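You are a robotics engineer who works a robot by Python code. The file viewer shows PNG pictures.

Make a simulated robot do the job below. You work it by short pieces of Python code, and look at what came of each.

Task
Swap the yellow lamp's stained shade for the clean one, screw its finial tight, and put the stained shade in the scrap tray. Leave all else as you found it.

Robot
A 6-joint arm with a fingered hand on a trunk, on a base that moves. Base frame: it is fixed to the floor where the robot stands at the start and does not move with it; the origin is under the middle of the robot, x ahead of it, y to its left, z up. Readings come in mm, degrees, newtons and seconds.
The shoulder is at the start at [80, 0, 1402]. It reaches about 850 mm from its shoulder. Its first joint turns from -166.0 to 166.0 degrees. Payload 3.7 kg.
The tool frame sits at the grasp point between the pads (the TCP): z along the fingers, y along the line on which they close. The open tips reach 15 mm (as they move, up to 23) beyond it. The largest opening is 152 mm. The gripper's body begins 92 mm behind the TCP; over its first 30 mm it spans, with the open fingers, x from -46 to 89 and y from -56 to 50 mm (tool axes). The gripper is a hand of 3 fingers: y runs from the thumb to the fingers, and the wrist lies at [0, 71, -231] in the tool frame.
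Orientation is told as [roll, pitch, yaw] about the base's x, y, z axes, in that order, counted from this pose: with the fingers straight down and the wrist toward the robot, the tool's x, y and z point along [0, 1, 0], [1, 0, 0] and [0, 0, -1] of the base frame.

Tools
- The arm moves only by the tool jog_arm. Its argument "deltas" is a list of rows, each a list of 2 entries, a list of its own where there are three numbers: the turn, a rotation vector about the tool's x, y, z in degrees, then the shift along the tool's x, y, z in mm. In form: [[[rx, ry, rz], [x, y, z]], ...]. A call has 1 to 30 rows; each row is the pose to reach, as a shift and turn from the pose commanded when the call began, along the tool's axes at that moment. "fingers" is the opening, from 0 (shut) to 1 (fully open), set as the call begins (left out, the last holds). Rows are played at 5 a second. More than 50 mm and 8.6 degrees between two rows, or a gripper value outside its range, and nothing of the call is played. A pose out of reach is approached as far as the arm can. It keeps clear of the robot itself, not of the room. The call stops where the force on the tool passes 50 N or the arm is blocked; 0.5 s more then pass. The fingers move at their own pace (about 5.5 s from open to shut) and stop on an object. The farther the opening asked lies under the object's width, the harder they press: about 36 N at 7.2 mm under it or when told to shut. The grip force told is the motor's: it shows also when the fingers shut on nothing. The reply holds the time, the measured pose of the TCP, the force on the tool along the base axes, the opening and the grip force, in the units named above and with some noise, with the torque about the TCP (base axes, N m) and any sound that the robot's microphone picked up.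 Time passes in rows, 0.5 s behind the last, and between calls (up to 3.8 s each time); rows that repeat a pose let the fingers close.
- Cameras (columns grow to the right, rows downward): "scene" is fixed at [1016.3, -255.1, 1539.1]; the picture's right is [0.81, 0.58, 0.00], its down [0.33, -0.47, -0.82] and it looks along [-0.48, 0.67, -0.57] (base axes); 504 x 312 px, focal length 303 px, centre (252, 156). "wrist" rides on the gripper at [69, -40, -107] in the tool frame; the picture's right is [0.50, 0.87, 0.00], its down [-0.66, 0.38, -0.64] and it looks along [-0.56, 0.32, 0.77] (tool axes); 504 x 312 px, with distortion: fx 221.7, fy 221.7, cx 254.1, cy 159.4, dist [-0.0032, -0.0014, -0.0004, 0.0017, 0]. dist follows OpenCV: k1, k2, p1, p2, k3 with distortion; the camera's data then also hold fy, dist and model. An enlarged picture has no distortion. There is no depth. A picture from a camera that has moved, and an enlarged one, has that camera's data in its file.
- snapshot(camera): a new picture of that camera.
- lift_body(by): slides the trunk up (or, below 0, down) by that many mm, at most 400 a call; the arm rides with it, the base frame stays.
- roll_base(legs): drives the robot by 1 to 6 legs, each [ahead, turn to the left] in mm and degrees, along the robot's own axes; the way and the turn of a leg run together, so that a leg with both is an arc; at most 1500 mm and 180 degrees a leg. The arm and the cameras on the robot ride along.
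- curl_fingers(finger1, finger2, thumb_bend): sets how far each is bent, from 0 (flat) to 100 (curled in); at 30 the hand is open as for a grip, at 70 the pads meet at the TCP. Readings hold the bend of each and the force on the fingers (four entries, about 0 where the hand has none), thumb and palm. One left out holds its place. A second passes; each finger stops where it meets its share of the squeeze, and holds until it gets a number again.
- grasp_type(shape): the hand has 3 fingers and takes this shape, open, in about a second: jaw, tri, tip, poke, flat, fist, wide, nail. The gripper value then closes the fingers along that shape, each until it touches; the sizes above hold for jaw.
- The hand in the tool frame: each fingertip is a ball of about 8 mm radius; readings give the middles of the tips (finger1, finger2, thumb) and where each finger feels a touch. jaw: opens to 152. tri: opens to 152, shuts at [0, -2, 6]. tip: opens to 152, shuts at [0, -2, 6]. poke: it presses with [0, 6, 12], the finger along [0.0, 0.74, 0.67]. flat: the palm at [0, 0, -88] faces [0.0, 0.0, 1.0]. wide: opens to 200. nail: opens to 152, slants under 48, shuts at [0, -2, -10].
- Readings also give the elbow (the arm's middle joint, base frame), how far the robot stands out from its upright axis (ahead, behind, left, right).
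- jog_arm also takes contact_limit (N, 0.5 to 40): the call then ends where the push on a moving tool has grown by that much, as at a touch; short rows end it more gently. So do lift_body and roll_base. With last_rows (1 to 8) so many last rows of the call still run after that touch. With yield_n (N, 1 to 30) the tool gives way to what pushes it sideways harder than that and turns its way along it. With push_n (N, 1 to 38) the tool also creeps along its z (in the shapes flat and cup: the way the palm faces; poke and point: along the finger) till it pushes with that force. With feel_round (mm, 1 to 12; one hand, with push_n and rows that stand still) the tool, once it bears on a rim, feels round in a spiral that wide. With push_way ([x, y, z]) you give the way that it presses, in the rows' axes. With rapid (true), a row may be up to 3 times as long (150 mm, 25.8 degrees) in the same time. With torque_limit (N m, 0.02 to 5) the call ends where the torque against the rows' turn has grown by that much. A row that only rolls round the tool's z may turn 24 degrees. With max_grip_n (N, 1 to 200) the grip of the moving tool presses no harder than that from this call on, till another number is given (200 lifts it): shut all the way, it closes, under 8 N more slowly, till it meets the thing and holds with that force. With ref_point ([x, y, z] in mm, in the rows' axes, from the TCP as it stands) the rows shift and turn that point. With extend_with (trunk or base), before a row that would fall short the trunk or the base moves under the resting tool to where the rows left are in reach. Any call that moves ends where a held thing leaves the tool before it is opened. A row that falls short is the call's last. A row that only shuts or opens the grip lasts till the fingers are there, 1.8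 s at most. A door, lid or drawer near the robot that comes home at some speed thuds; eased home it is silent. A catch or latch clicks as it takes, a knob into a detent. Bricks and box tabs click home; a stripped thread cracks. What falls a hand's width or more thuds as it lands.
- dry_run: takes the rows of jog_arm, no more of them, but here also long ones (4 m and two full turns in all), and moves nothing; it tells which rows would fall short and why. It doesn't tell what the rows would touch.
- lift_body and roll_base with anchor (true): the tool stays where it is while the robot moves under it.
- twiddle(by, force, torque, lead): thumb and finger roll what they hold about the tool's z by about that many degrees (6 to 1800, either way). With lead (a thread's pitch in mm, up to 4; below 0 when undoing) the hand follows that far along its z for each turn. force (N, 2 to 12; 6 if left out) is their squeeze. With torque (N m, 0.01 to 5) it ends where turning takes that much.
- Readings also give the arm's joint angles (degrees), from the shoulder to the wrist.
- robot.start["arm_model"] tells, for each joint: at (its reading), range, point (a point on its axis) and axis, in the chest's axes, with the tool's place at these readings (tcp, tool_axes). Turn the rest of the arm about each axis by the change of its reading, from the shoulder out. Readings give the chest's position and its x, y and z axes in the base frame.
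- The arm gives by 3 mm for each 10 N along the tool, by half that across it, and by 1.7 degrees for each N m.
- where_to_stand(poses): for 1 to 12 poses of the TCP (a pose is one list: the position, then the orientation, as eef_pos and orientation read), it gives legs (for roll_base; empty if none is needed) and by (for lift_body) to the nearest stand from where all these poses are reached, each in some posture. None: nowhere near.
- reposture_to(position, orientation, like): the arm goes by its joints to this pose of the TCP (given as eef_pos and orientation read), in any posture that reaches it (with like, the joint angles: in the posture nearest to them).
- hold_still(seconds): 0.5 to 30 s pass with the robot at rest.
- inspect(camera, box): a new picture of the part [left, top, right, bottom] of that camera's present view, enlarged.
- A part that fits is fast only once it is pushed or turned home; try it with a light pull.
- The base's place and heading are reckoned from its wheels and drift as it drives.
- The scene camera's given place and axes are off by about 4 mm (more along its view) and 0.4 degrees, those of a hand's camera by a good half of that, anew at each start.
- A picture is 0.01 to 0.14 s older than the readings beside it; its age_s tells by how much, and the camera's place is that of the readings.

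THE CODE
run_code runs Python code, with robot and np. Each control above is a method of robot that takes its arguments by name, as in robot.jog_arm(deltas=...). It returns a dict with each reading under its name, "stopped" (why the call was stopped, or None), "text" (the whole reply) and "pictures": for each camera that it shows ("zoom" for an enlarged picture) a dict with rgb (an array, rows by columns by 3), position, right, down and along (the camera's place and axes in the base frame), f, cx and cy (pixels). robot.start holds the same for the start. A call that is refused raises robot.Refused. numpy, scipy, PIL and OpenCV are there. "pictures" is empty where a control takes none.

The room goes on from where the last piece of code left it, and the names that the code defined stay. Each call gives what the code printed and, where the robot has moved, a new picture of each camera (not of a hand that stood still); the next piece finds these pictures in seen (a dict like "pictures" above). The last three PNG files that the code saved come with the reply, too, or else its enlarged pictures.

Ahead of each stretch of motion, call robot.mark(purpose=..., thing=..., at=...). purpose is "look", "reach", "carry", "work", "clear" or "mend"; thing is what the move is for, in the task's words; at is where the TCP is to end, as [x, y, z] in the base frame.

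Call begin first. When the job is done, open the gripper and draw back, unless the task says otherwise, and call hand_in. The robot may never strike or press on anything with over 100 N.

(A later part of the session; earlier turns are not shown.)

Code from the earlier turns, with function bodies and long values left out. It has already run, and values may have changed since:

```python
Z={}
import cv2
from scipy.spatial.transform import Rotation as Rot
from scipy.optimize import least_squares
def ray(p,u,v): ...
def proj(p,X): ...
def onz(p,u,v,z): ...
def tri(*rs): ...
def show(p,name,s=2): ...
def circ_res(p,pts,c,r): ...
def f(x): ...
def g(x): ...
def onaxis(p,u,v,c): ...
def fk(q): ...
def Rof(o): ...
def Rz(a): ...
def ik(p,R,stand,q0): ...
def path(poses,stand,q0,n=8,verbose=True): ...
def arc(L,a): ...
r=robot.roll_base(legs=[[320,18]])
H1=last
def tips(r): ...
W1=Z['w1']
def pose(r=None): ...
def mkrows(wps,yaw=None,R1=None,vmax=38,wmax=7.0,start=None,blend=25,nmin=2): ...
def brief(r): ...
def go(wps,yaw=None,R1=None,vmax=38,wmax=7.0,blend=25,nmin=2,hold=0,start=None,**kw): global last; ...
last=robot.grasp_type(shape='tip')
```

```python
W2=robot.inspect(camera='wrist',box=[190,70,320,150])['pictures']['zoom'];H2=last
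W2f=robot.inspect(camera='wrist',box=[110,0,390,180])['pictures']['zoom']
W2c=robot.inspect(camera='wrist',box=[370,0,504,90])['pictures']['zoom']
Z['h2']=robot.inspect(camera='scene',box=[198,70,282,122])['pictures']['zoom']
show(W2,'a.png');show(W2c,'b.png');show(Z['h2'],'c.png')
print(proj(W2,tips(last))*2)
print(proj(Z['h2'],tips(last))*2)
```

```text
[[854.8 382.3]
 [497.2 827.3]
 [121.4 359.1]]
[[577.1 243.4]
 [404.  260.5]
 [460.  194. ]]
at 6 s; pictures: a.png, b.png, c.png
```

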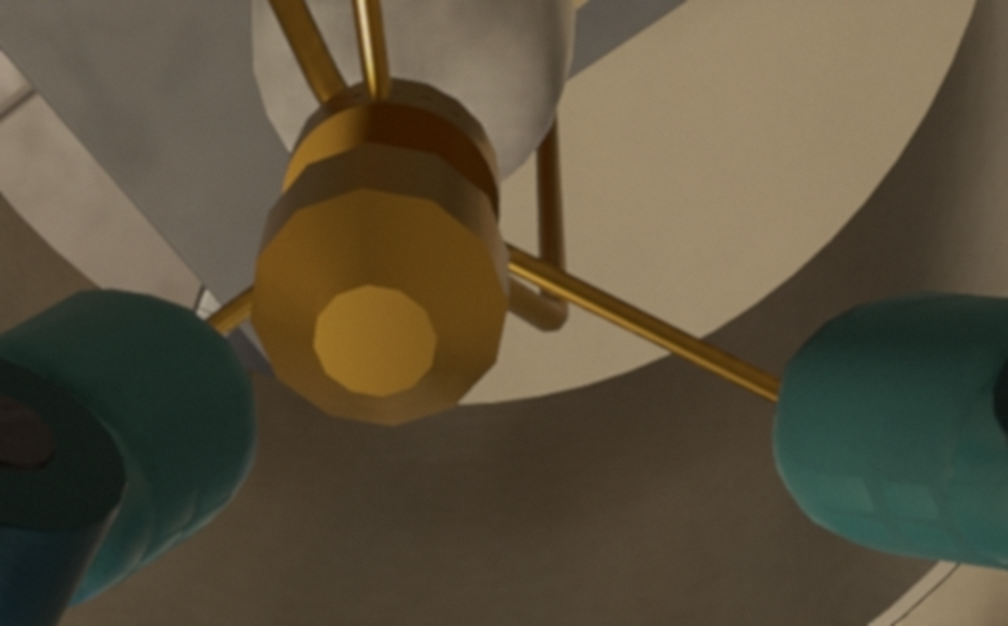

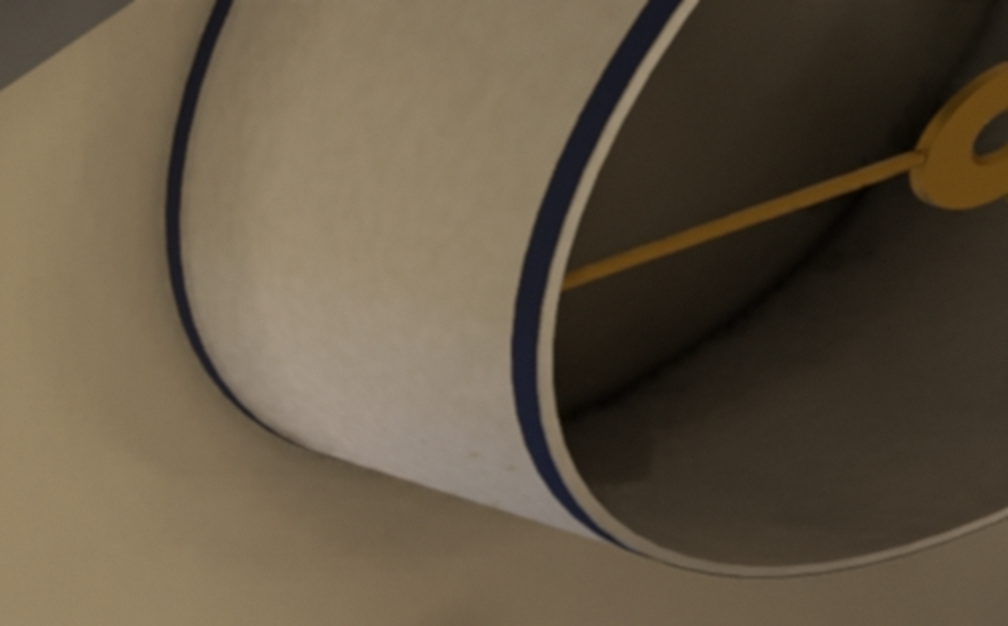

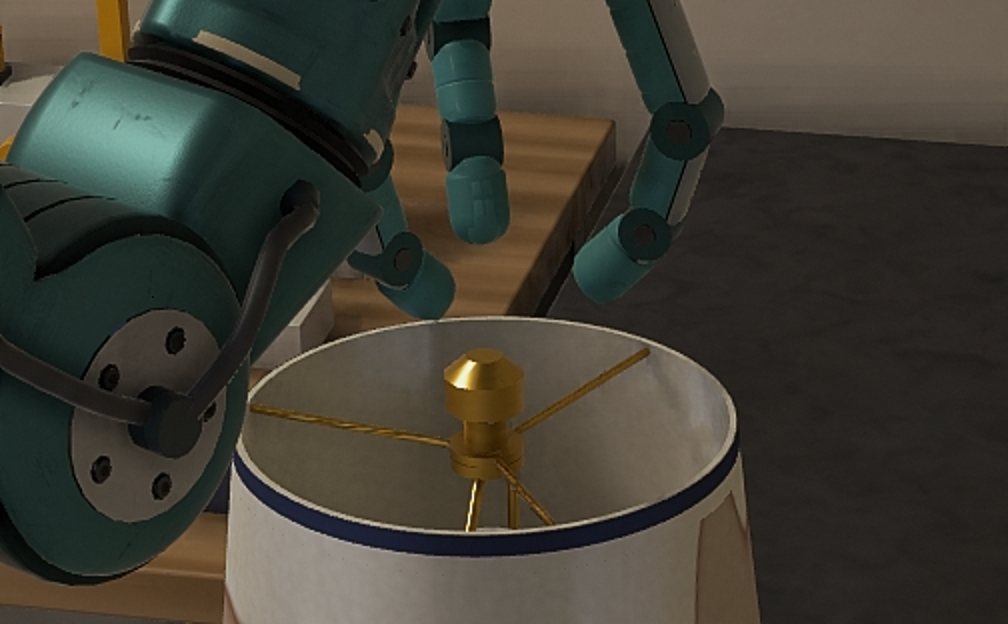

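```python
W2t=robot.inspect(camera='wrist',box=[165,95,345,215])['pictures']['zoom']
show(W2f,'a.png');show(W2t,'b.png')
print(proj(W2t,tips(last))*2)
print(tri(ray(W1,276,226),ray(W2,187.5,170)))
```

```text
[[739.8 125.2]
 [499.8 423.8]
 [247.6 109.5]]
(array([ 351.5,  577.8, 1067. ]), [1.1, 1.1])
at 6 s; pictures: a.png, b.png
```

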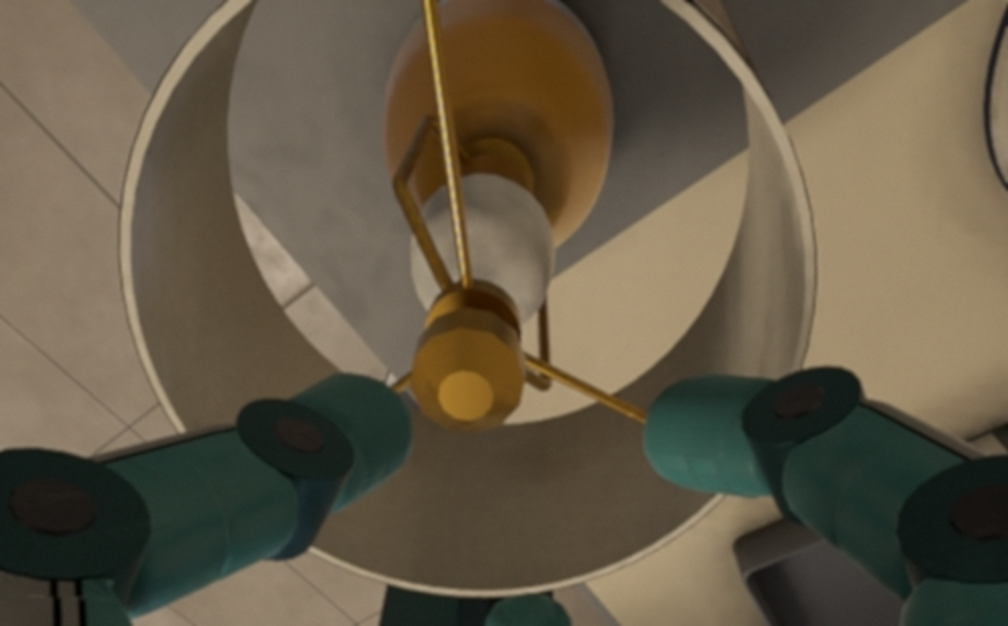

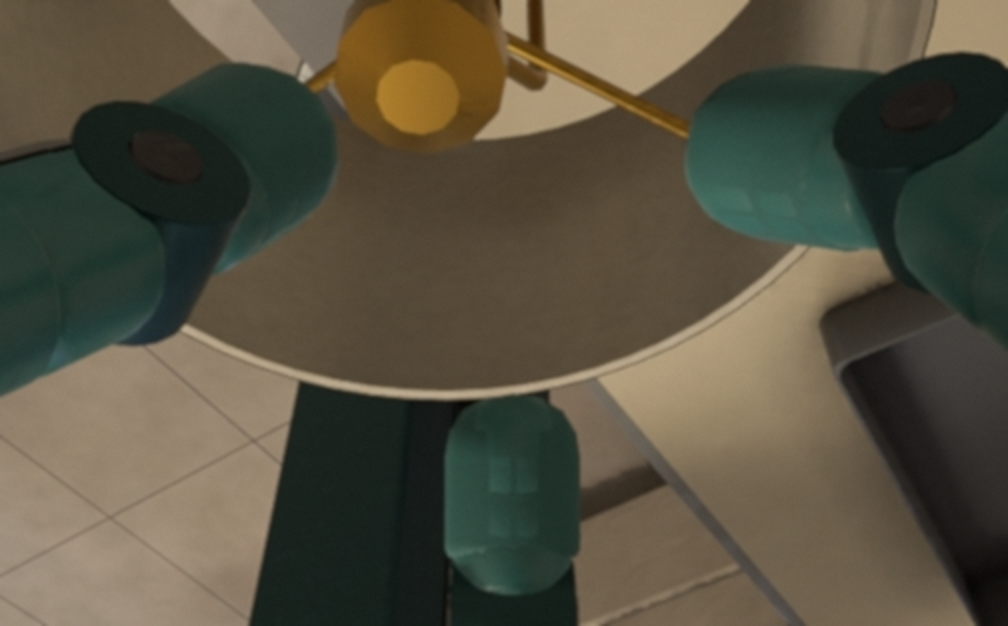

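```python
def corr(p,x):
    M=np.stack([p['right'],p['down'],p['along']],1)
    M2=M@Rot.from_rotvec(np.radians(x[3:6])).as_matrix()
    q=dict(p);q['position']=np.array(p['position'])+M@x[:3];q['right'],q['down'],q['along']=M2.T
    return q
h=lambda l:np.array(l,float)/2
rimW1=h([(187,400),(205,322),(260,246),(350,182),(450,135),(550,113),(640,110),(740,126),(820,167),(875,222),(891,280),(875,355),(820,437),(730,503),(620,549),(500,569),(400,564),(300,538),(225,487)])
rimS=h([(237,440),(262,385),(340,339),(480,318),(600,331),(690,365),(733,420),(700,478),(600,520),(490,531),(380,522),(290,494)])
rimW2=h([(230,8),(170,80),(135,160),(125,240),(137,330),(175,420),(330,560),(410,586),(480,592),(560,582),(640,553),(710,505),(800,350),(811,260),(795,170),(750,80),(690,15)])
def mm(p,X): return ((np.asarray(X)-p['position'])@p['along'])/p['f']
def pres(p,X,uv,s):
    X=np.atleast_2d(X);return ((proj(p,X)-np.atleast_2d(uv))*mm(p,X)[:,None]/s).ravel()
def BA(x):
    w,s=x[:6],x[6:12];cx,cy,zf,zt,rt=x[12:17]
    F=[cx,cy,zf];C=(cx,cy,zt)
    R=[w[:3]/2.5,w[3:]/.25,s[:3]/7,s[3:]/.5]
    R+=[pres(corr(W2t,w),tips(H2),h([(765,152),(512,464),(258,143)]),.9)]
    R+=[pres(corr(Z['h2'],s),tips(H2),h([(602,276),(428,291),(478,215)]),1.2),pres(corr(Z['h1'],s),tips(H1),h([(687,408),(496,556),(237,441)]),1.2)]
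    R+=[pres(corr(Z['h2'],s),F,h((485,356)),.5),pres(corr(W1,w),F,h((552,452)),.8),pres(corr(W2,w),F,h((375,340)),.6)]
    for p,pts in [(corr(W1,w),rimW1),(corr(W2f,w),rimW2),(corr(Z['h2'],s),rimS)]:
        R.append(circ_res(p,pts,C,rt)*mm(p,C)/1.5)
    return np.concatenate(R)
r=least_squares(BA,np.r_[np.zeros(12),355,577,1065,1045,79]);np.set_printoptions(precision=2);print(r.x,r.fun)
WC,SC=r.x[:6],r.x[6:12];LAMP=r.x[12:]
p=corr(Z['fin2'],SC)
for nm,uv in [('top',(485,172)),('shoulder',(486,213)),('lower',(488,281)),('hub top',(491,364)),('hub bottom',(491,381)),('saddle',(492,407))]:
    print(nm,onaxis(p,uv[0]/2,uv[1]/2,LAMP))
print('knob',172/2*mm(p,LAMP[:3]),'neck',95/2*mm(p,LAMP[:3]),'hub',160/2*mm(p,[*LAMP[:2],1032]),'knob wrist',256/2*mm(corr(W2,WC),[*LAMP[:2],LAMP[2]-6]))
print('clean hub',tri(ray(corr(Z['cl'],SC),256,173),ray(corr(W2c,WC),500,66),ray(corr(W1,WC),380,243)))
```

```text
[  -1.74   -3.65    0.13    0.08   -0.03    0.04   -5.23   -5.98    4.57
    0.16   -0.1     0.02  349.97  579.08 1062.84 1040.97   78.54] [-0.7  -1.46  0.05  0.31 -0.11  0.14 -0.75 -0.85  0.65  0.32 -0.21  0.04
 -1.12  0.87  0.16 -1.85  0.68  0.11 -0.4  -1.39 -0.29 -0.76  1.16  1.47
 -0.84 -0.03  0.66 -1.12  0.93  0.48 -0.64  0.25  0.63  0.33  0.   -0.15
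  0.15 -0.    0.15 -0.07  0.55  0.55  0.36  0.28 -0.31  0.15  0.03 -0.13
  0.44  0.48  0.52  0.16 -0.32 -0.24 -0.05 -0.31 -0.26 -0.09 -0.22 -0.25
 -0.07  0.28  0.21 -0.01 -0.2  -0.1   0.09 -0.16  0.1   0.1   0.   -0.28
  0.37 -0.2   0.56  0.21 -0.4  -0.49  0.02  0.34  0.14 -0.5  -0.64 -0.27]
top (array([ 349.89,  579.02, 1063.11]), [0.1, 0.1])
shoulder (array([ 349.88,  579.01, 1056.67]), [0.1, 0.1])
lower (array([ 349.88,  579.01, 1045.9 ]), [0.1, 0.1])
hub top (array([ 349.91,  579.04, 1032.59]), [0.1, 0.1])
hub bottom (array([ 349.89,  579.01, 1029.85]), [0.1, 0.1])
saddle (array([ 349.9 ,  579.02, 1025.63]), [0.1, 0.1])
knob 24.963219062656442 neck 13.787824482281176 hub 23.579938998915935 knob wrist 25.364445645729717
clean hub (array([687.87, 556.89, 878.12]), [0.2, 1.2, 1.2])
at 6 s; pictures: none, as the robot has not moved
```

```python
robot.mark(purpose='reach',thing='finial',at=[350,579,1057])
go([[350,579,1085],[350,579,1057]],-45,vmax=14,blend=10)
W3=robot.inspect(camera='wrist',box=[175,105,335,205])['pictures']['zoom'];H3=last
Z['h3']=robot.inspect(camera='scene',box=[198,70,282,122])['pictures']['zoom']
show(W3,'a.png');show(Z['h3'],'b.png')
print(proj(corr(W3,WC),[LAMP[:3]])*2,proj(corr(W3,WC),tips(last))*2,proj(corr(Z['h3'],SC),tips(last))*2)
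```

```text
clock: 7.4
eef_pos: [350.4, 578.4, 1057.2]
orientation: [0.1, -0.2, -44.4]
ft_force: [-0.6, 0.0, -0.9]
wrist_torque: [0.0, 0.0, 0.0]
opening: 48.5
gripper_force: 0.1
shape: tip
bend: [57.0, 58.0, 57.0]
finger forces: [0.1, 0.0, 0.0, 0.0, 0.1, 0.0]
fingertips: [[27.9, 16.4, 5.6], [-28.3, 15.4, 6.4], [0.3, -32.3, 6.5]]
joint angles: [-71.5, 36.3, 0.0, 93.4, 27.7, -98.5, 145.9]
joints allow a turn about the tool's z of: [30.0, -40.0]
chest position: [320.0, 51.6, 1402.8]
stopped: None
[[502.92 318.79]] [[811.53 112.29]
 [501.14 472.55]
 [209.5  105.65]] [[580.17 405.38]
 [401.66 420.46]
 [471.92 351.35]]
at 7 s; pictures: scene, wrist, a.png, b.png
```

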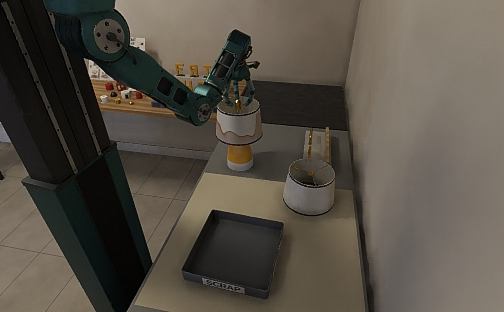

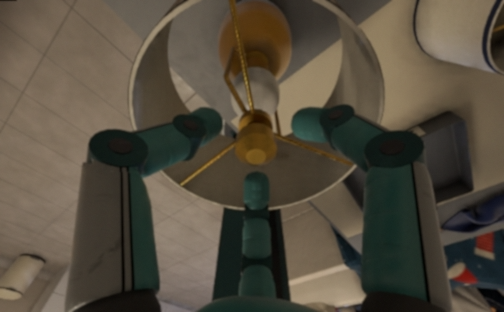

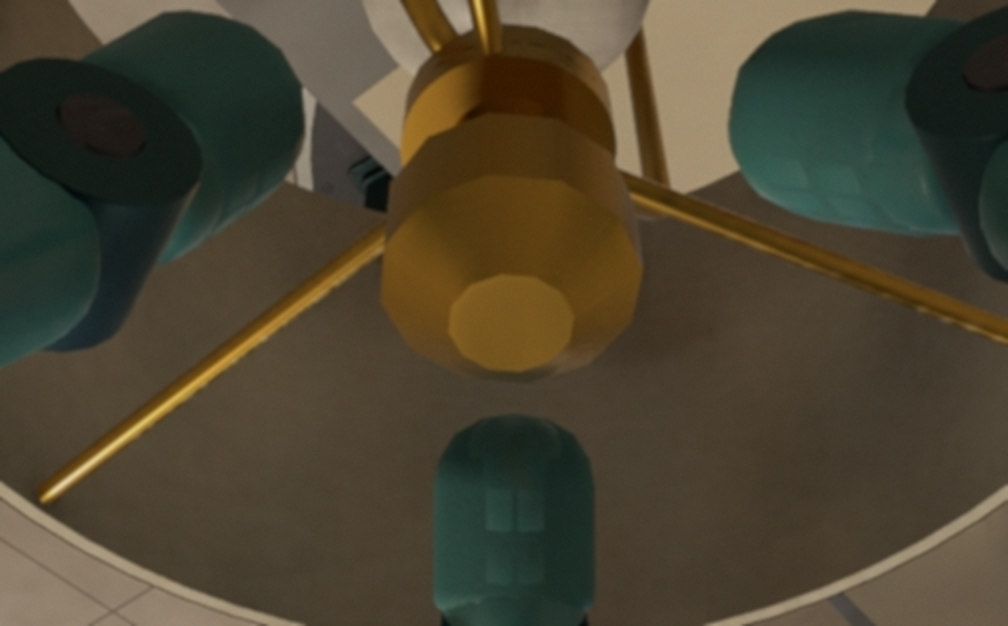

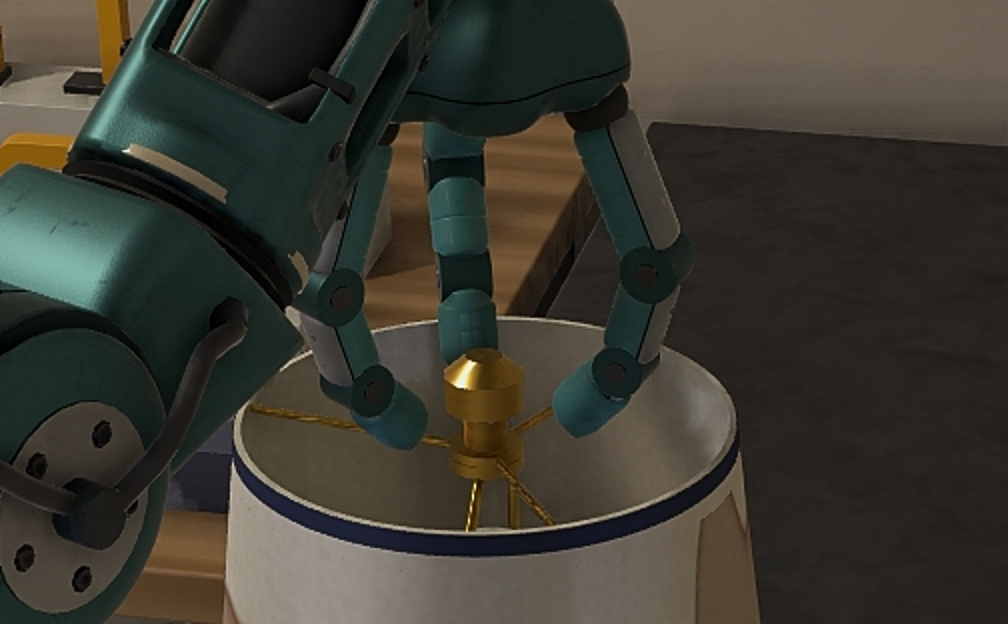

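```python
robot.mark(purpose='work',thing='finial',at=[350,579,1059])
last=robot.twiddle(by=-360,force=10,lead=-1.2);brief(last)
W4=robot.inspect(camera='wrist',box=[175,105,335,205])['pictures']['zoom'];H4=last
Z['h4']=robot.inspect(camera='scene',box=[224,93,254,117])['pictures']['zoom']
show(W4,'a.png');show(Z['h4'],'b.png')
```

```text
clock: 73.3
eef_pos: [350.3, 578.3, 1057.0]
orientation: [-0.3, 0.0, -25.2]
ft_force: [1.0, -0.1, 0.0]
mean force: [0.02, -0.42, 0.13]
wrist_torque: [0.01, 0.03, -0.02]
opening: 29.7
gripper_force: 0.1
shape: tip
bend: [62.0, 61.0, 63.0]
finger forces: [0.0, 0.2, 0.0, 0.1, 0.1, 0.0]
fingertips: [[20.9, 11.6, 5.9], [-20.3, 11.9, 7.4], [-0.6, -24.1, 6.5]]
joint angles: [-69.9, 39.1, 0.0, 87.4, 37.8, -104.8, 130.2]
chest position: [320.2, 51.7, 1402.8]
fingers rolled: -260.0
strokes: 9
stopped: None
at 73 s; pictures: scene, wrist, a.png, b.png
```

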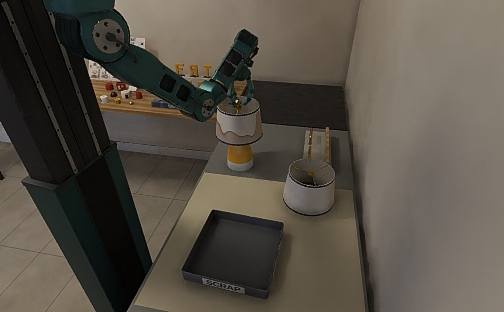

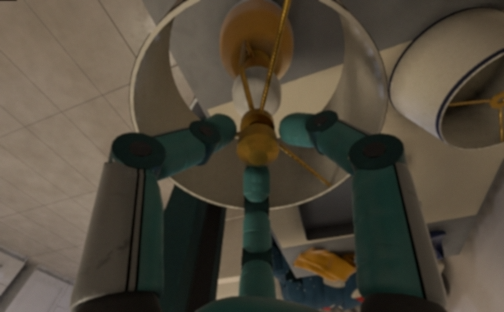

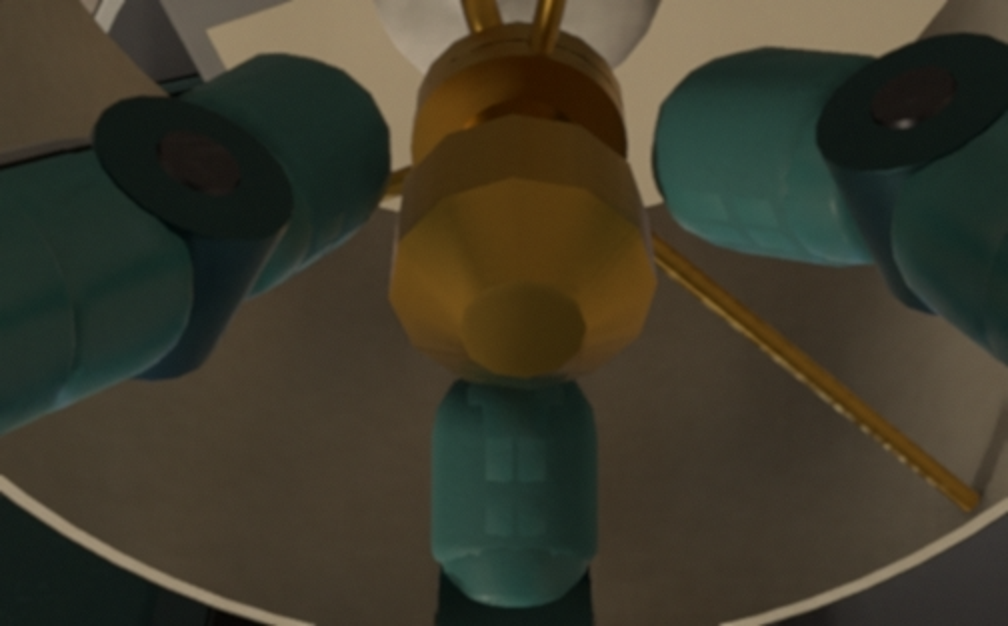

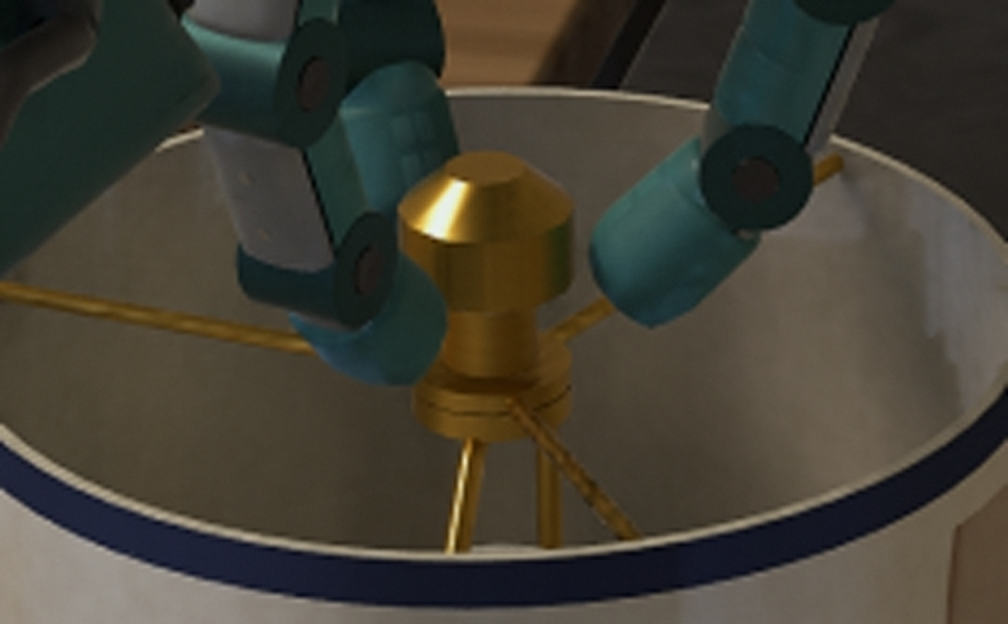

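```python
print(last['text']); print([k for k in last])
def shift(pa,pb,box,s=8,m=12):
    x0,y0,x1,y1=box
    A=cv2.resize(pa['rgb'][y0:y1,x0:x1],None,fx=s,fy=s,interpolation=cv2.INTER_CUBIC)
    B=cv2.resize(pb['rgb'][y0-m:y1+m,x0-m:x1+m],None,fx=s,fy=s,interpolation=cv2.INTER_CUBIC)
    R=cv2.matchTemplate(B,A,cv2.TM_CCOEFF_NORMED);_,v,_,l=cv2.minMaxLoc(R)
    return np.array(l)/s-m,v
print(shift(Z['fin2'],Z['h4'],(208,88,280,150)),shift(Z['fin2'],Z['h4'],(215,198,290,260)),mm(Z['h4'],LAMP[:3]))
```

```text
clock: 73.3
eef_pos: [350.3, 578.3, 1057.0]
orientation: [-0.3, 0.0, -25.2]
ft_force: [1.0, -0.1, 0.0]
mean force: [0.02, -0.42, 0.13]
wrist_torque: [0.01, 0.03, -0.02]
opening: 29.7
gripper_force: 0.1
shape: tip
bend: [62.0, 61.0, 63.0]
finger forces: [0.0, 0.2, 0.0, 0.1, 0.1, 0.0]
fingertips: [[20.9, 11.6, 5.9], [-20.3, 11.9, 7.4], [-0.6, -24.1, 6.5]]
joint angles: [-69.9, 39.1, 0.0, 87.4, 37.8, -104.8, 130.2]
elbow: [407.4, 316.4, 1161.2]
trunk travel left (down, up): [-763.0, 77.0]
robot x, y, heading: [320.4, 46.3, 18.1]
stands out: [297.0, 268.0, 601.0, 304.0]
chest position: [320.2, 51.7, 1402.8]
chest axes: [[0.9513, 0.3083, 0.0], [-0.3083, 0.9513, -0.0002], [0.0, 0.0002, 1.0]]
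fingers rolled: -260.0
strokes: 9
['stopped', 'text', 'clock', 'eef_pos', 'orientation', 'ft_force', 'mean force', 'wrist_torque', 'opening', 'gripper_force', 'shape', 'bend', 'finger forces', 'fingertips', 'joint angles', 'elbow', 'trunk travel left (down, up)', 'robot x, y, heading', 'stands out', 'chest position', 'chest axes', 'fingers rolled', 'strokes', 'pictures']
(array([ 0.12, -2.25]), 0.9658022522926331) (array([0., 0.]), 0.9668962359428406) 0.2912545770472204
at 73 s; pictures: none, as the robot has not moved
```

```python
import time; t0=time.time()
robot.mark(purpose='work',thing='finial',at=[350,579,1063])
last=robot.twiddle(by=-1800,force=8,lead=-1.0);brief(last);print(time.time()-t0)
W5=robot.inspect(camera='wrist',box=[175,105,335,205])['pictures']['zoom'];H5=last
Z['h5']=robot.inspect(camera='scene',box=[224,93,254,117])['pictures']['zoom']
show(W5,'a.png');show(Z['h5'],'b.png')
```

```text
clock: 138.7
eef_pos: [348.5, 578.2, 1057.1]
orientation: [0.4, 0.0, -25.8]
ft_force: [-0.3, -0.2, -0.2]
mean force: [1.41, 0.13, -0.2]
wrist_torque: [-0.02, -0.02, 0.02]
opening: 27.6
gripper_force: 0.1
shape: tip
bend: [63.0, 63.0, 62.0]
finger forces: [0.4, 0.0, 0.1, 0.1, 0.0, 0.0]
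fingertips: [[18.1, 10.4, 5.8], [-17.8, 10.4, 6.1], [-0.8, -21.8, 6.7]]
joint angles: [-70.1, 38.7, 0.0, 88.4, 37.1, -104.4, 130.6]
chest position: [320.3, 51.7, 1402.8]
fingers rolled: -270.0
strokes: 9
stopped: None
81.06273245811462
at 139 s; pictures: scene, wrist, a.png, b.png
```

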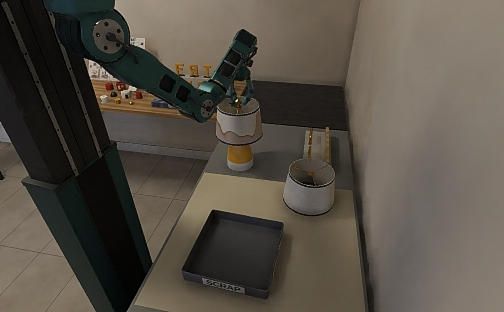

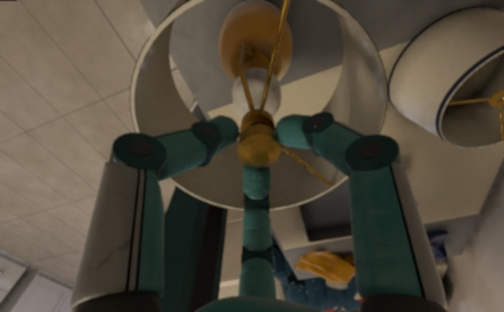

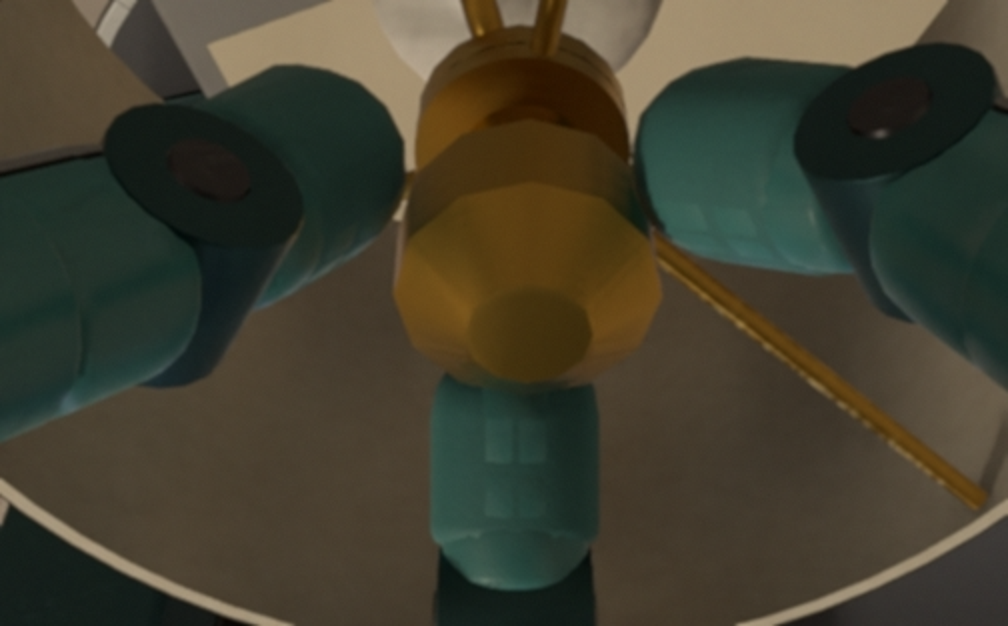

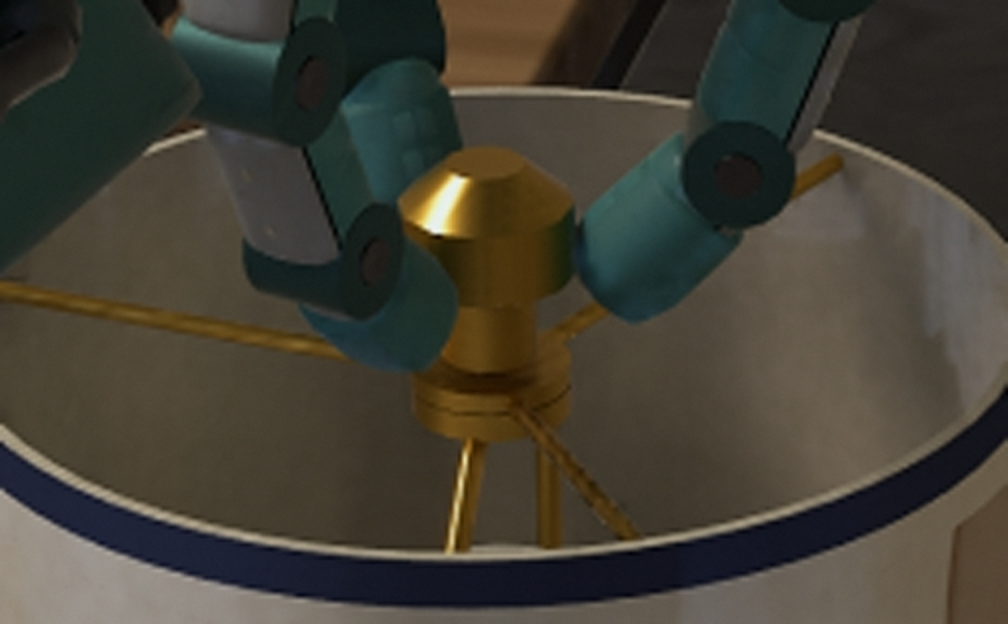

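```python
for cz in (1403,1475):
    q=np.array(last['joint angles'])
    print(cz)
    for yaw in range(30,-100,-10):
        q,e=ik([350,579,1059],Rof([0,0,yaw]),(320.3,51.7,17.95,cz),q);print(yaw,q.round(0),round(e,1))
for a_ in (-20,-30,30,40,50):
    print(a_,robot.dry_run(deltas=[[[0,0,a_],[0,0,0]]])['text'][:200])
print(shift(Z['fin2'],Z['h5'],(212,88,280,130)))
```

```text
1403
30 [ -71.   66.    0.   26.   37. -115.   69.] 42.4
20 [ -71.   55.    0.   49.   42. -115.   86.] 38.7
10 [ -70.   48.    0.   67.   45. -115.   99.] 22.4
0 [ -69.   44.    0.   77.   45. -115.  110.] 1.8
-10 [ -69.   42.    0.   82.   43. -111.  118.] 0.0
-20 [ -70.   40.    0.   86.   40. -107.  126.] 0.0
-30 [ -70.   38.    0.   89.   36. -103.  134.] 0.0
-40 [ -71.   37.    0.   92.   30. -100.  142.] 0.0
-50 [-72.  36.   0.  95.  25. -97. 151.] 0.0
-60 [-73.  35.   0.  97.  18. -95. 159.] 0.0
-70 [-75.  34.   0.  98.  11. -93. 167.] 0.0
-80 [-75.  34.   0.  99.   6. -92. 172.] 19.9
-90 [-74.  33.   0.  99.   3. -92. 172.] 63.2
1475
30 [ -71.   51.    0.   46.   37. -115.   70.] 13.6
20 [ -70.   45.    0.   59.   41. -115.   82.] 1.3
10 [ -69.   42.    0.   65.   42. -111.   92.] 0.0
0 [ -69.   40.    0.   70.   42. -107.  101.] 0.0
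-10 [ -69.   37.    0.   74.   41. -102.  110.] 0.0
-20 [-70.  35.   0.  78.  38. -97. 118.] 0.0
-30 [-70.  33.   0.  82.  35. -93. 127.] 0.0
-40 [-71.  32.   0.  85.  30. -89. 136.] 0.0
-50 [-72.  30.   0.  88.  24. -86. 145.] 0.0
-60 [-73.  29.   0.  90.  18. -83. 155.] 0.0
-70 [-75.  28.   0.  91.  11. -81. 165.] 0.0
-80 [-75.  28.   0.  92.   6. -80. 172.] 13.9
-90 [-73.  27.   0.  92.   6. -79. 172.] 58.7
-20 every row is in reach
fingertips at the last pose, as now bent (base frame): [[363.0, 596.0, 1052.0], [358.0, 560.0, 1051.0], [328.0, 581.0, 1051.0]]
-30 would fall short: row 1 (row 1: joint 5 at its end (1 is at the shoulder); short by 1.0 mm and 4.0 degrees; the last pose is in reach with the trunk moved by 50.0 mm; with extend_with the robot looks 
30 every row is in reach
fingertips at the last pose, as now bent (base frame): [[372.0, 580.0, 1052.0], [341.0, 560.0, 1051.0], [338.0, 597.0, 1051.0]]
40 every row is in reach
fingertips at the last pose, as now bent (base frame): [[372.0, 576.0, 1052.0], [338.0, 562.0, 1051.0], [341.0, 599.0, 1051.0]]
50 every row is in reach
fingertips at the last pose, as now bent (base frame): [[371.0, 572.0, 1051.0], [335.0, 564.0, 1051.0], [345.0, 600.0, 1052.0]]
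(array([-0.25, -4.62]), 0.9815886616706848)
at 139 s; pictures: scene, wrist
```

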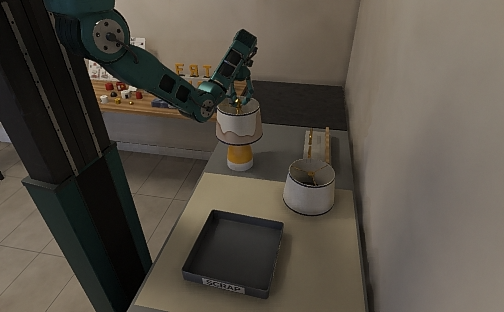

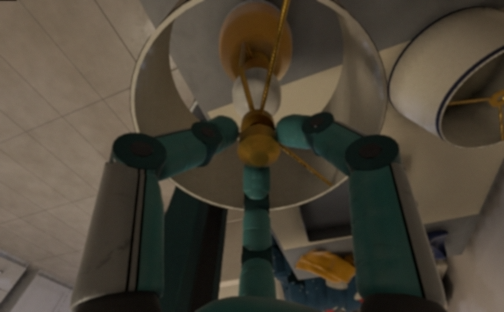

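```python
AXY=np.array([350.5,578.7]);turned=530.
def line(r,tag=''):
    t=np.array(r['fingertips']);c=tips(r).mean(0)
    print(tag,'t',r['clock'],r['eef_pos'],r['orientation'],'F',r.get('mean force',r['ft_force']),'T',r['wrist_torque'],'op',r['opening'],'ff',r['finger forces'],'ctr',c.round(1),r['stopped'],r.get('sound',''))
def prof(n):
    k=np.arange(n);w=np.minimum(1,np.minimum(k+1,n-k)/2.);return np.cumsum(w/w.sum())
def back(yaw,z,gain=.7,op=0.22):
    global last
    p,R=pose();d=R.T@((np.r_[AXY,z]-p)*[gain,gain,1])
    a_=last['orientation'][2]-yaw
    rows=[[[0,0,0],[0,0,0]]]+[[[0,0,float(a_*u)],(d*u).tolist()] for u in prof(9 if abs(a_)>52 else 7)]
    last=robot.jog_arm(deltas=rows,fingers=op);line(last,'back')
def undo(a_=62,pull=1.5):
    global last,turned
    rows=[[[0,0,0],[0,0,0]]]+[[[0,0,float(-a_*u)],[0,0,0]] for u in prof(6)]+[[[0,0,-a_],[0,0,-pull]]]*4
    last=robot.jog_arm(deltas=rows,fingers=0,max_grip_n=9);line(last,'undo');turned+=a_
back(-69,1057.3+turned/360)
undo()
print(last['text'])
Z['h6']=robot.inspect(camera='scene',box=[224,93,254,117])['pictures']['zoom'];show(Z['h6'],'a.png')
```

```text
back t 140.9 [351.3, 579.8, 1058.7] [0.2, 0.3, -69.0] F [-0.6, -0.2, -1.0] T [-0.03, 0.0, 0.01] op 34.1 ff [0.1, 0.0, 0.0, 0.0, 0.0, 0.1] ctr [ 351.1  580.  1052.7] None 
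undo t 144.4 [350.6, 579.3, 1058.8] [0.5, -0.5, -7.2] F [-0.9, 1.68, -1.94] T [-0.03, 0.01, -0.02] op 22.2 ff [7.2, 7.6, 0.0, 0.0, 7.8, 0.0] ctr [ 350.2  579.9 1052.9] None 
clock: 144.4
eef_pos: [350.6, 579.3, 1058.8]
orientation: [0.5, -0.5, -7.2]
ft_force: [-0.4, 0.0, -1.6]
mean force: [-0.9, 1.68, -1.94]
wrist_torque: [-0.03, 0.01, -0.02]
opening: 22.2
gripper_force: 9.0
shape: tip
bend: [65.0, 65.0, 63.0]
finger forces: [7.2, 7.6, 0.0, 0.0, 7.8, 0.0]
fingertips: [[15.6, 8.8, 6.0], [-14.6, 9.1, 6.0], [0.6, -19.4, 5.8]]
touch: [[11.1, 7.3, 5.7], [-10.0, 5.6, 5.3], [1.2, -14.1, 5.8]]
joint angles: [-69.3, 42.4, 0.0, 81.5, 43.3, -112.5, 115.5]
elbow: [407.6, 328.4, 1177.0]
joints allow a turn about the tool's z of: [60.0, 0.0]
trunk travel left (down, up): [-763.0, 77.0]
robot x, y, heading: [320.4, 46.3, 18.1]
stands out: [307.0, 268.0, 602.0, 304.0]
chest position: [319.8, 52.0, 1402.4]
chest axes: [[0.9513, 0.3083, 0.0], [-0.3083, 0.9513, -0.0008], [-0.0003, 0.0008, 1.0]]
at 144 s; pictures: scene, wrist, a.png
```

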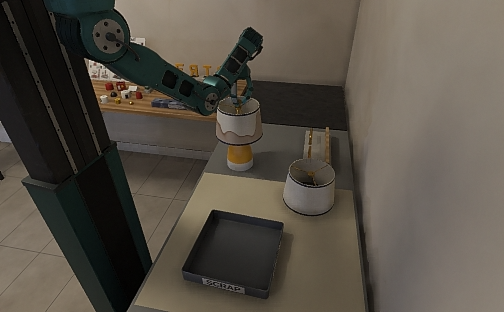

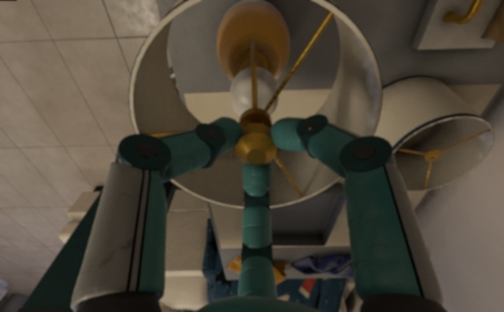

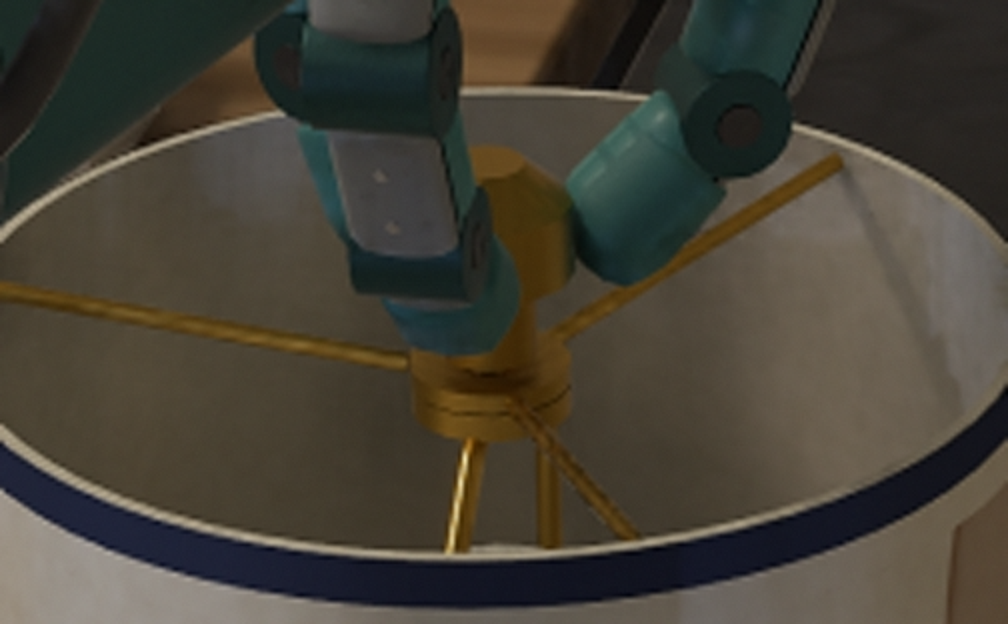

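```python
AXY=np.array([350.2,579.6]);pend=1.5;err=np.array([-0.5,0.3,0.]);ctrs=[]
def cycle(pull=2.3):
    global last,pend,err
    p,R=pose();d=R.T@(err+[0,0,-pend+62/360])
    rows=[[[0,0,0],[0,0,pend]]]+[[[0,0,float(62*u)],d.tolist()] for u in prof(5)]
    last=robot.jog_arm(deltas=rows,fingers=0.22);line(last,'back')
    if last['stopped']: return False
    err=0.3*(np.r_[AXY,1057.3+turned/360]-pose()[0])
    undo(62,pull);pend=pull;ctrs.append(tips(last).mean(0))
    return last['stopped'] is None and last['mean force'][2]<-1.6 and last['opening']>19
for i in range(6):
    if not cycle(): print('END');break
Z['h6']=robot.inspect(camera='scene',box=[224,93,254,117])['pictures']['zoom'];show(Z['h6'],'a.png')
print(turned,shift(Z['fin2'],Z['h6'],(215,198,290,260)))
```

```text
back t 146.1 [350.7, 579.7, 1059.3] [0.7, 0.6, -69.1] F [-0.1, 0.6, 0.0] T [0.01, -0.01, -0.02] op 33.6 ff [0.0, 0.0, 0.1, 0.1, 0.0, 0.0] ctr [ 350.7  580.1 1053.5] None 
undo t 149.1 [352.2, 580.6, 1060.3] [0.6, -0.4, -6.9] F [0.72, 2.31, -2.57] T [-0.01, 0.0, -0.02] op 25.5 ff [8.0, 6.7, 0.1, 0.0, 7.1, 0.0] ctr [ 351.6  580.3 1054.7] None 
back t 150.7 [351.8, 580.2, 1060.4] [0.4, 0.7, -69.4] F [0.2, 0.3, 0.6] T [-0.01, -0.02, 0.02] op 31.7 ff [0.0, 0.0, 0.0, 0.0, 0.0, 0.0] ctr [ 351.8  580.7 1054.4] None 
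undo t 154.0 [350.9, 578.8, 1059.0] [0.6, -0.6, -6.9] F [-1.2, 1.62, -3.29] T [0.02, 0.04, 0.0] op 21.2 ff [7.6, 7.6, 0.0, 0.0, 9.1, 0.0] ctr [ 350.7  579.1 1053. ] None 
back t 155.6 [351.0, 578.5, 1057.6] [0.7, 0.6, -69.2] F [-0.1, 0.8, -0.4] T [-0.01, -0.04, -0.01] op 32.2 ff [0.0, 0.0, 0.0, 0.0, 0.1, 0.1] ctr [ 351.   578.  1051.1] None 
undo t 158.6 [351.1, 578.8, 1057.6] [0.5, -0.4, -6.8] F [0.03, 2.9, -2.69] T [0.03, 0.01, 0.01] op 20.5 ff [7.9, 7.0, 0.0, 0.0, 9.8, 0.1] ctr [ 351.2  578.9 1052.1] None 
back t 160.2 [350.8, 579.1, 1059.2] [0.7, 0.4, -69.3] F [-0.2, 0.1, 0.1] T [-0.03, 0.01, 0.02] op 33.3 ff [0.1, 0.0, 0.0, 0.0, 0.1, 0.0] ctr [ 350.8  579.  1053. ] None 
undo t 163.7 [351.3, 579.2, 1059.5] [0.5, -0.5, -7.0] F [2.08, 0.01, -4.64] T [0.05, 0.01, -0.04] op 22.2 ff [7.6, 6.6, 0.0, 0.1, 7.7, 0.1] ctr [ 351.   579.8 1053.8] None 
back t 165.3 [349.4, 579.6, 1060.7] [0.3, 0.8, -69.0] F [0.8, -0.6, -0.6] T [-0.01, 0.01, 0.0] op 33.1 ff [0.0, 0.1, 0.1, 0.0, 0.1, 0.0] ctr [ 349.7  580.  1054.9] None 
undo t 168.6 [350.2, 578.9, 1060.2] [0.7, -0.3, -7.0] F [1.07, -0.69, -2.9] T [0.0, 0.02, -0.05] op 21.7 ff [8.2, 7.1, 0.0, 0.1, 8.3, 0.0] ctr [ 350.1  580.1 1054.2] None 
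back t 170.3 [349.3, 579.7, 1060.5] [0.7, 0.5, -69.3] F [-0.2, 0.2, -1.0] T [0.03, 0.02, -0.01] op 33.0 ff [0.1, 0.0, 0.0, 0.0, 0.0, 0.0] ctr [ 349.   579.3 1054.4] None 
undo t 173.6 [349.7, 579.5, 1060.6] [0.8, -0.4, -7.2] F [0.46, -0.8, -2.88] T [0.01, 0.04, 0.0] op 20.6 ff [8.3, 6.8, 0.1, 0.0, 8.0, 0.1] ctr [ 349.2  579.6 1054.6] None 
964.0 (array([-0.12, -0.25]), 0.9559416770935059)
at 174 s; pictures: scene, wrist, a.png
```

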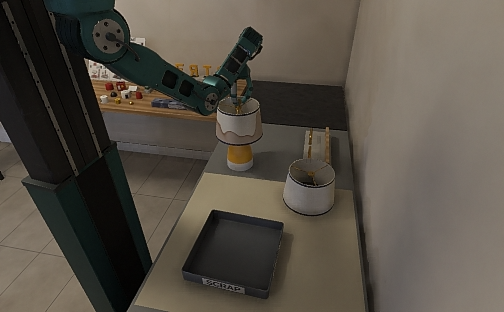

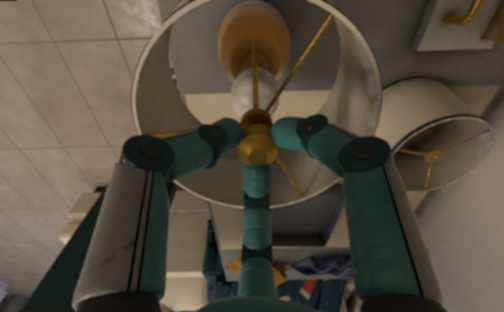

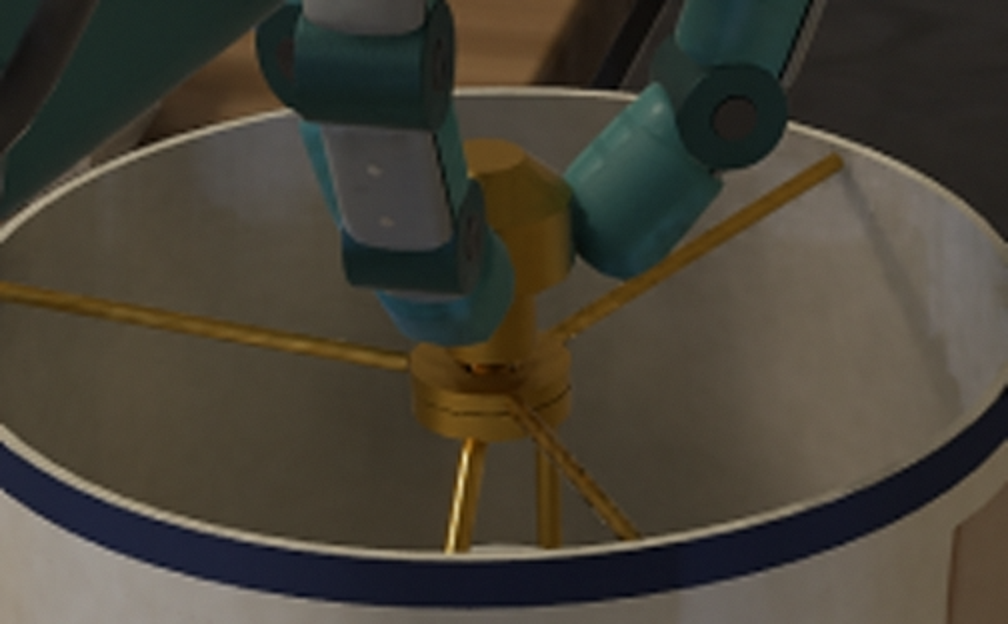

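```python
tilt=Rof([.62,-.43,-7]).T@Rof([0,0,-7])
def cycle(pull=2.3):
    global last,pend,err,tilt
    p,R=pose();d=R.T@(err+[0,0,-pend+62/360])
    rv=lambda a_:Rot.from_matrix(tilt@Rz(a_)).as_rotvec(degrees=True).tolist()
    rows=[[[0,0,0],[0,0,pend]]]+[[rv(62*u),d.tolist()] for u in prof(5)]
    last=robot.jog_arm(deltas=rows,fingers=0.22);line(last,'back');tilt=np.eye(3)
    if last['stopped']: return False
    err=0.2*(np.r_[AXY,1057.3+turned/360]-pose()[0])
    undo(62,pull);pend=pull;ctrs.append(tips(last).mean(0))
    return last['stopped'] is None and last['mean force'][2]<-1.6 and last['opening']>18
for i in range(10):
    if not cycle(): print('END');break
Z['h6']=robot.inspect(camera='scene',box=[224,93,254,117])['pictures']['zoom'];show(Z['h6'],'a.png')
print(turned,shift(Z['fin2'],Z['h6'],(215,198,290,260)))
```

```text
back t 175.3 [350.1, 579.2, 1060.0] [-0.3, 0.1, -69.3] F [-0.2, -0.2, 0.4] T [0.02, 0.01, -0.01] op 33.7 ff [0.0, 0.0, 0.0, 0.0, 0.0, 0.0] ctr [ 350.4  579.3 1054.2] None 
undo t 178.4 [350.1, 579.3, 1059.9] [0.1, 0.0, -7.0] F [0.03, 0.81, -4.24] T [0.04, -0.01, -0.01] op 21.6 ff [7.9, 6.8, 0.0, 0.0, 8.1, 0.0] ctr [ 349.9  579.3 1054.3] None 
back t 180.0 [349.6, 579.5, 1060.2] [-0.1, 0.0, -69.3] F [0.5, 0.2, 0.2] T [-0.03, 0.03, 0.0] op 32.0 ff [0.0, 0.0, 0.0, 0.1, 0.0, 0.1] ctr [ 349.9  580.3 1053.7] None 
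undo t 183.0 [349.6, 579.6, 1060.1] [0.2, 0.1, -7.2] F [1.75, 0.65, -1.5] T [0.02, -0.02, -0.03] op 20.5 ff [7.8, 6.4, 0.0, 0.1, 8.7, 0.0] ctr [ 349.5  580.1 1054.1] None 
END
1088.0 (array([-0.25, -0.38]), 0.9513128399848938)
at 183 s; pictures: scene, wrist, a.png
```

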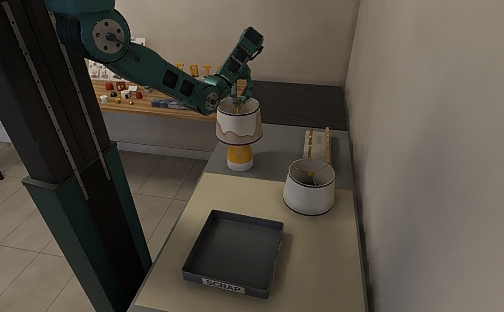

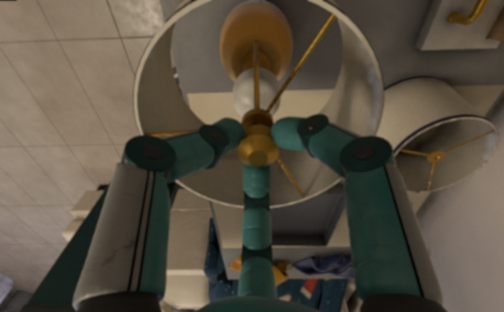

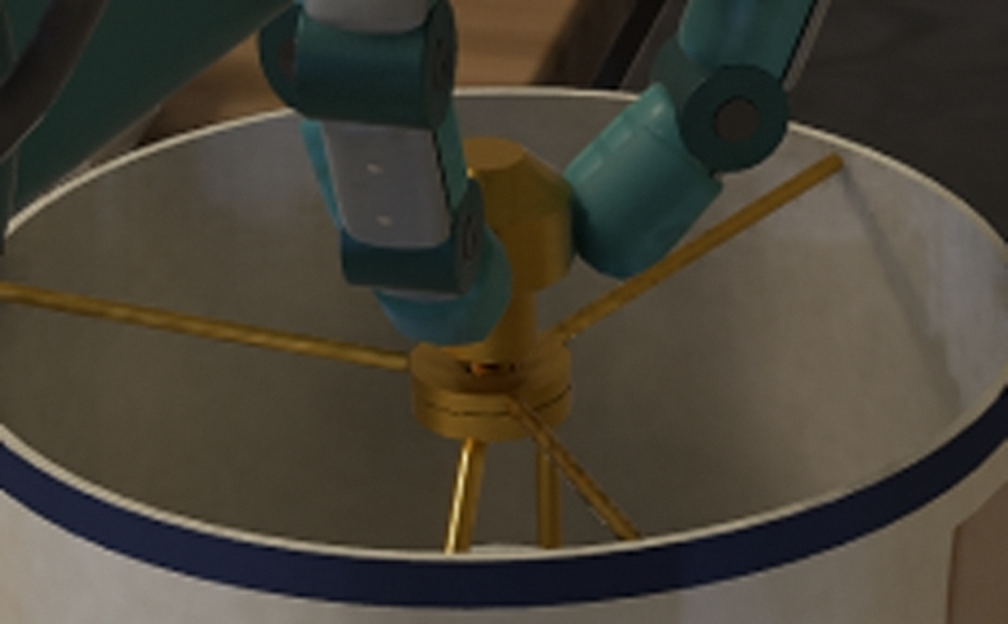

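```python
last=robot.jog_arm(deltas=[[[0,0,0],[0,0,-1.5]]]*4);line(last,'pull');pend+=1.5
Z['h6']=robot.inspect(camera='scene',box=[224,93,254,117])['pictures']['zoom'];show(Z['h6'],'a.png')
```

```text
pull t 183.9 [348.8, 579.8, 1060.7] [0.2, 0.1, -7.2] F [0.14, -0.45, -5.1] T [0.01, 0.03, 0.01] op 20.0 ff [8.0, 6.9, 0.1, 0.0, 8.9, 0.0] ctr [ 348.7  580.3 1054.7] None
at 184 s; pictures: scene, wrist, a.png
```

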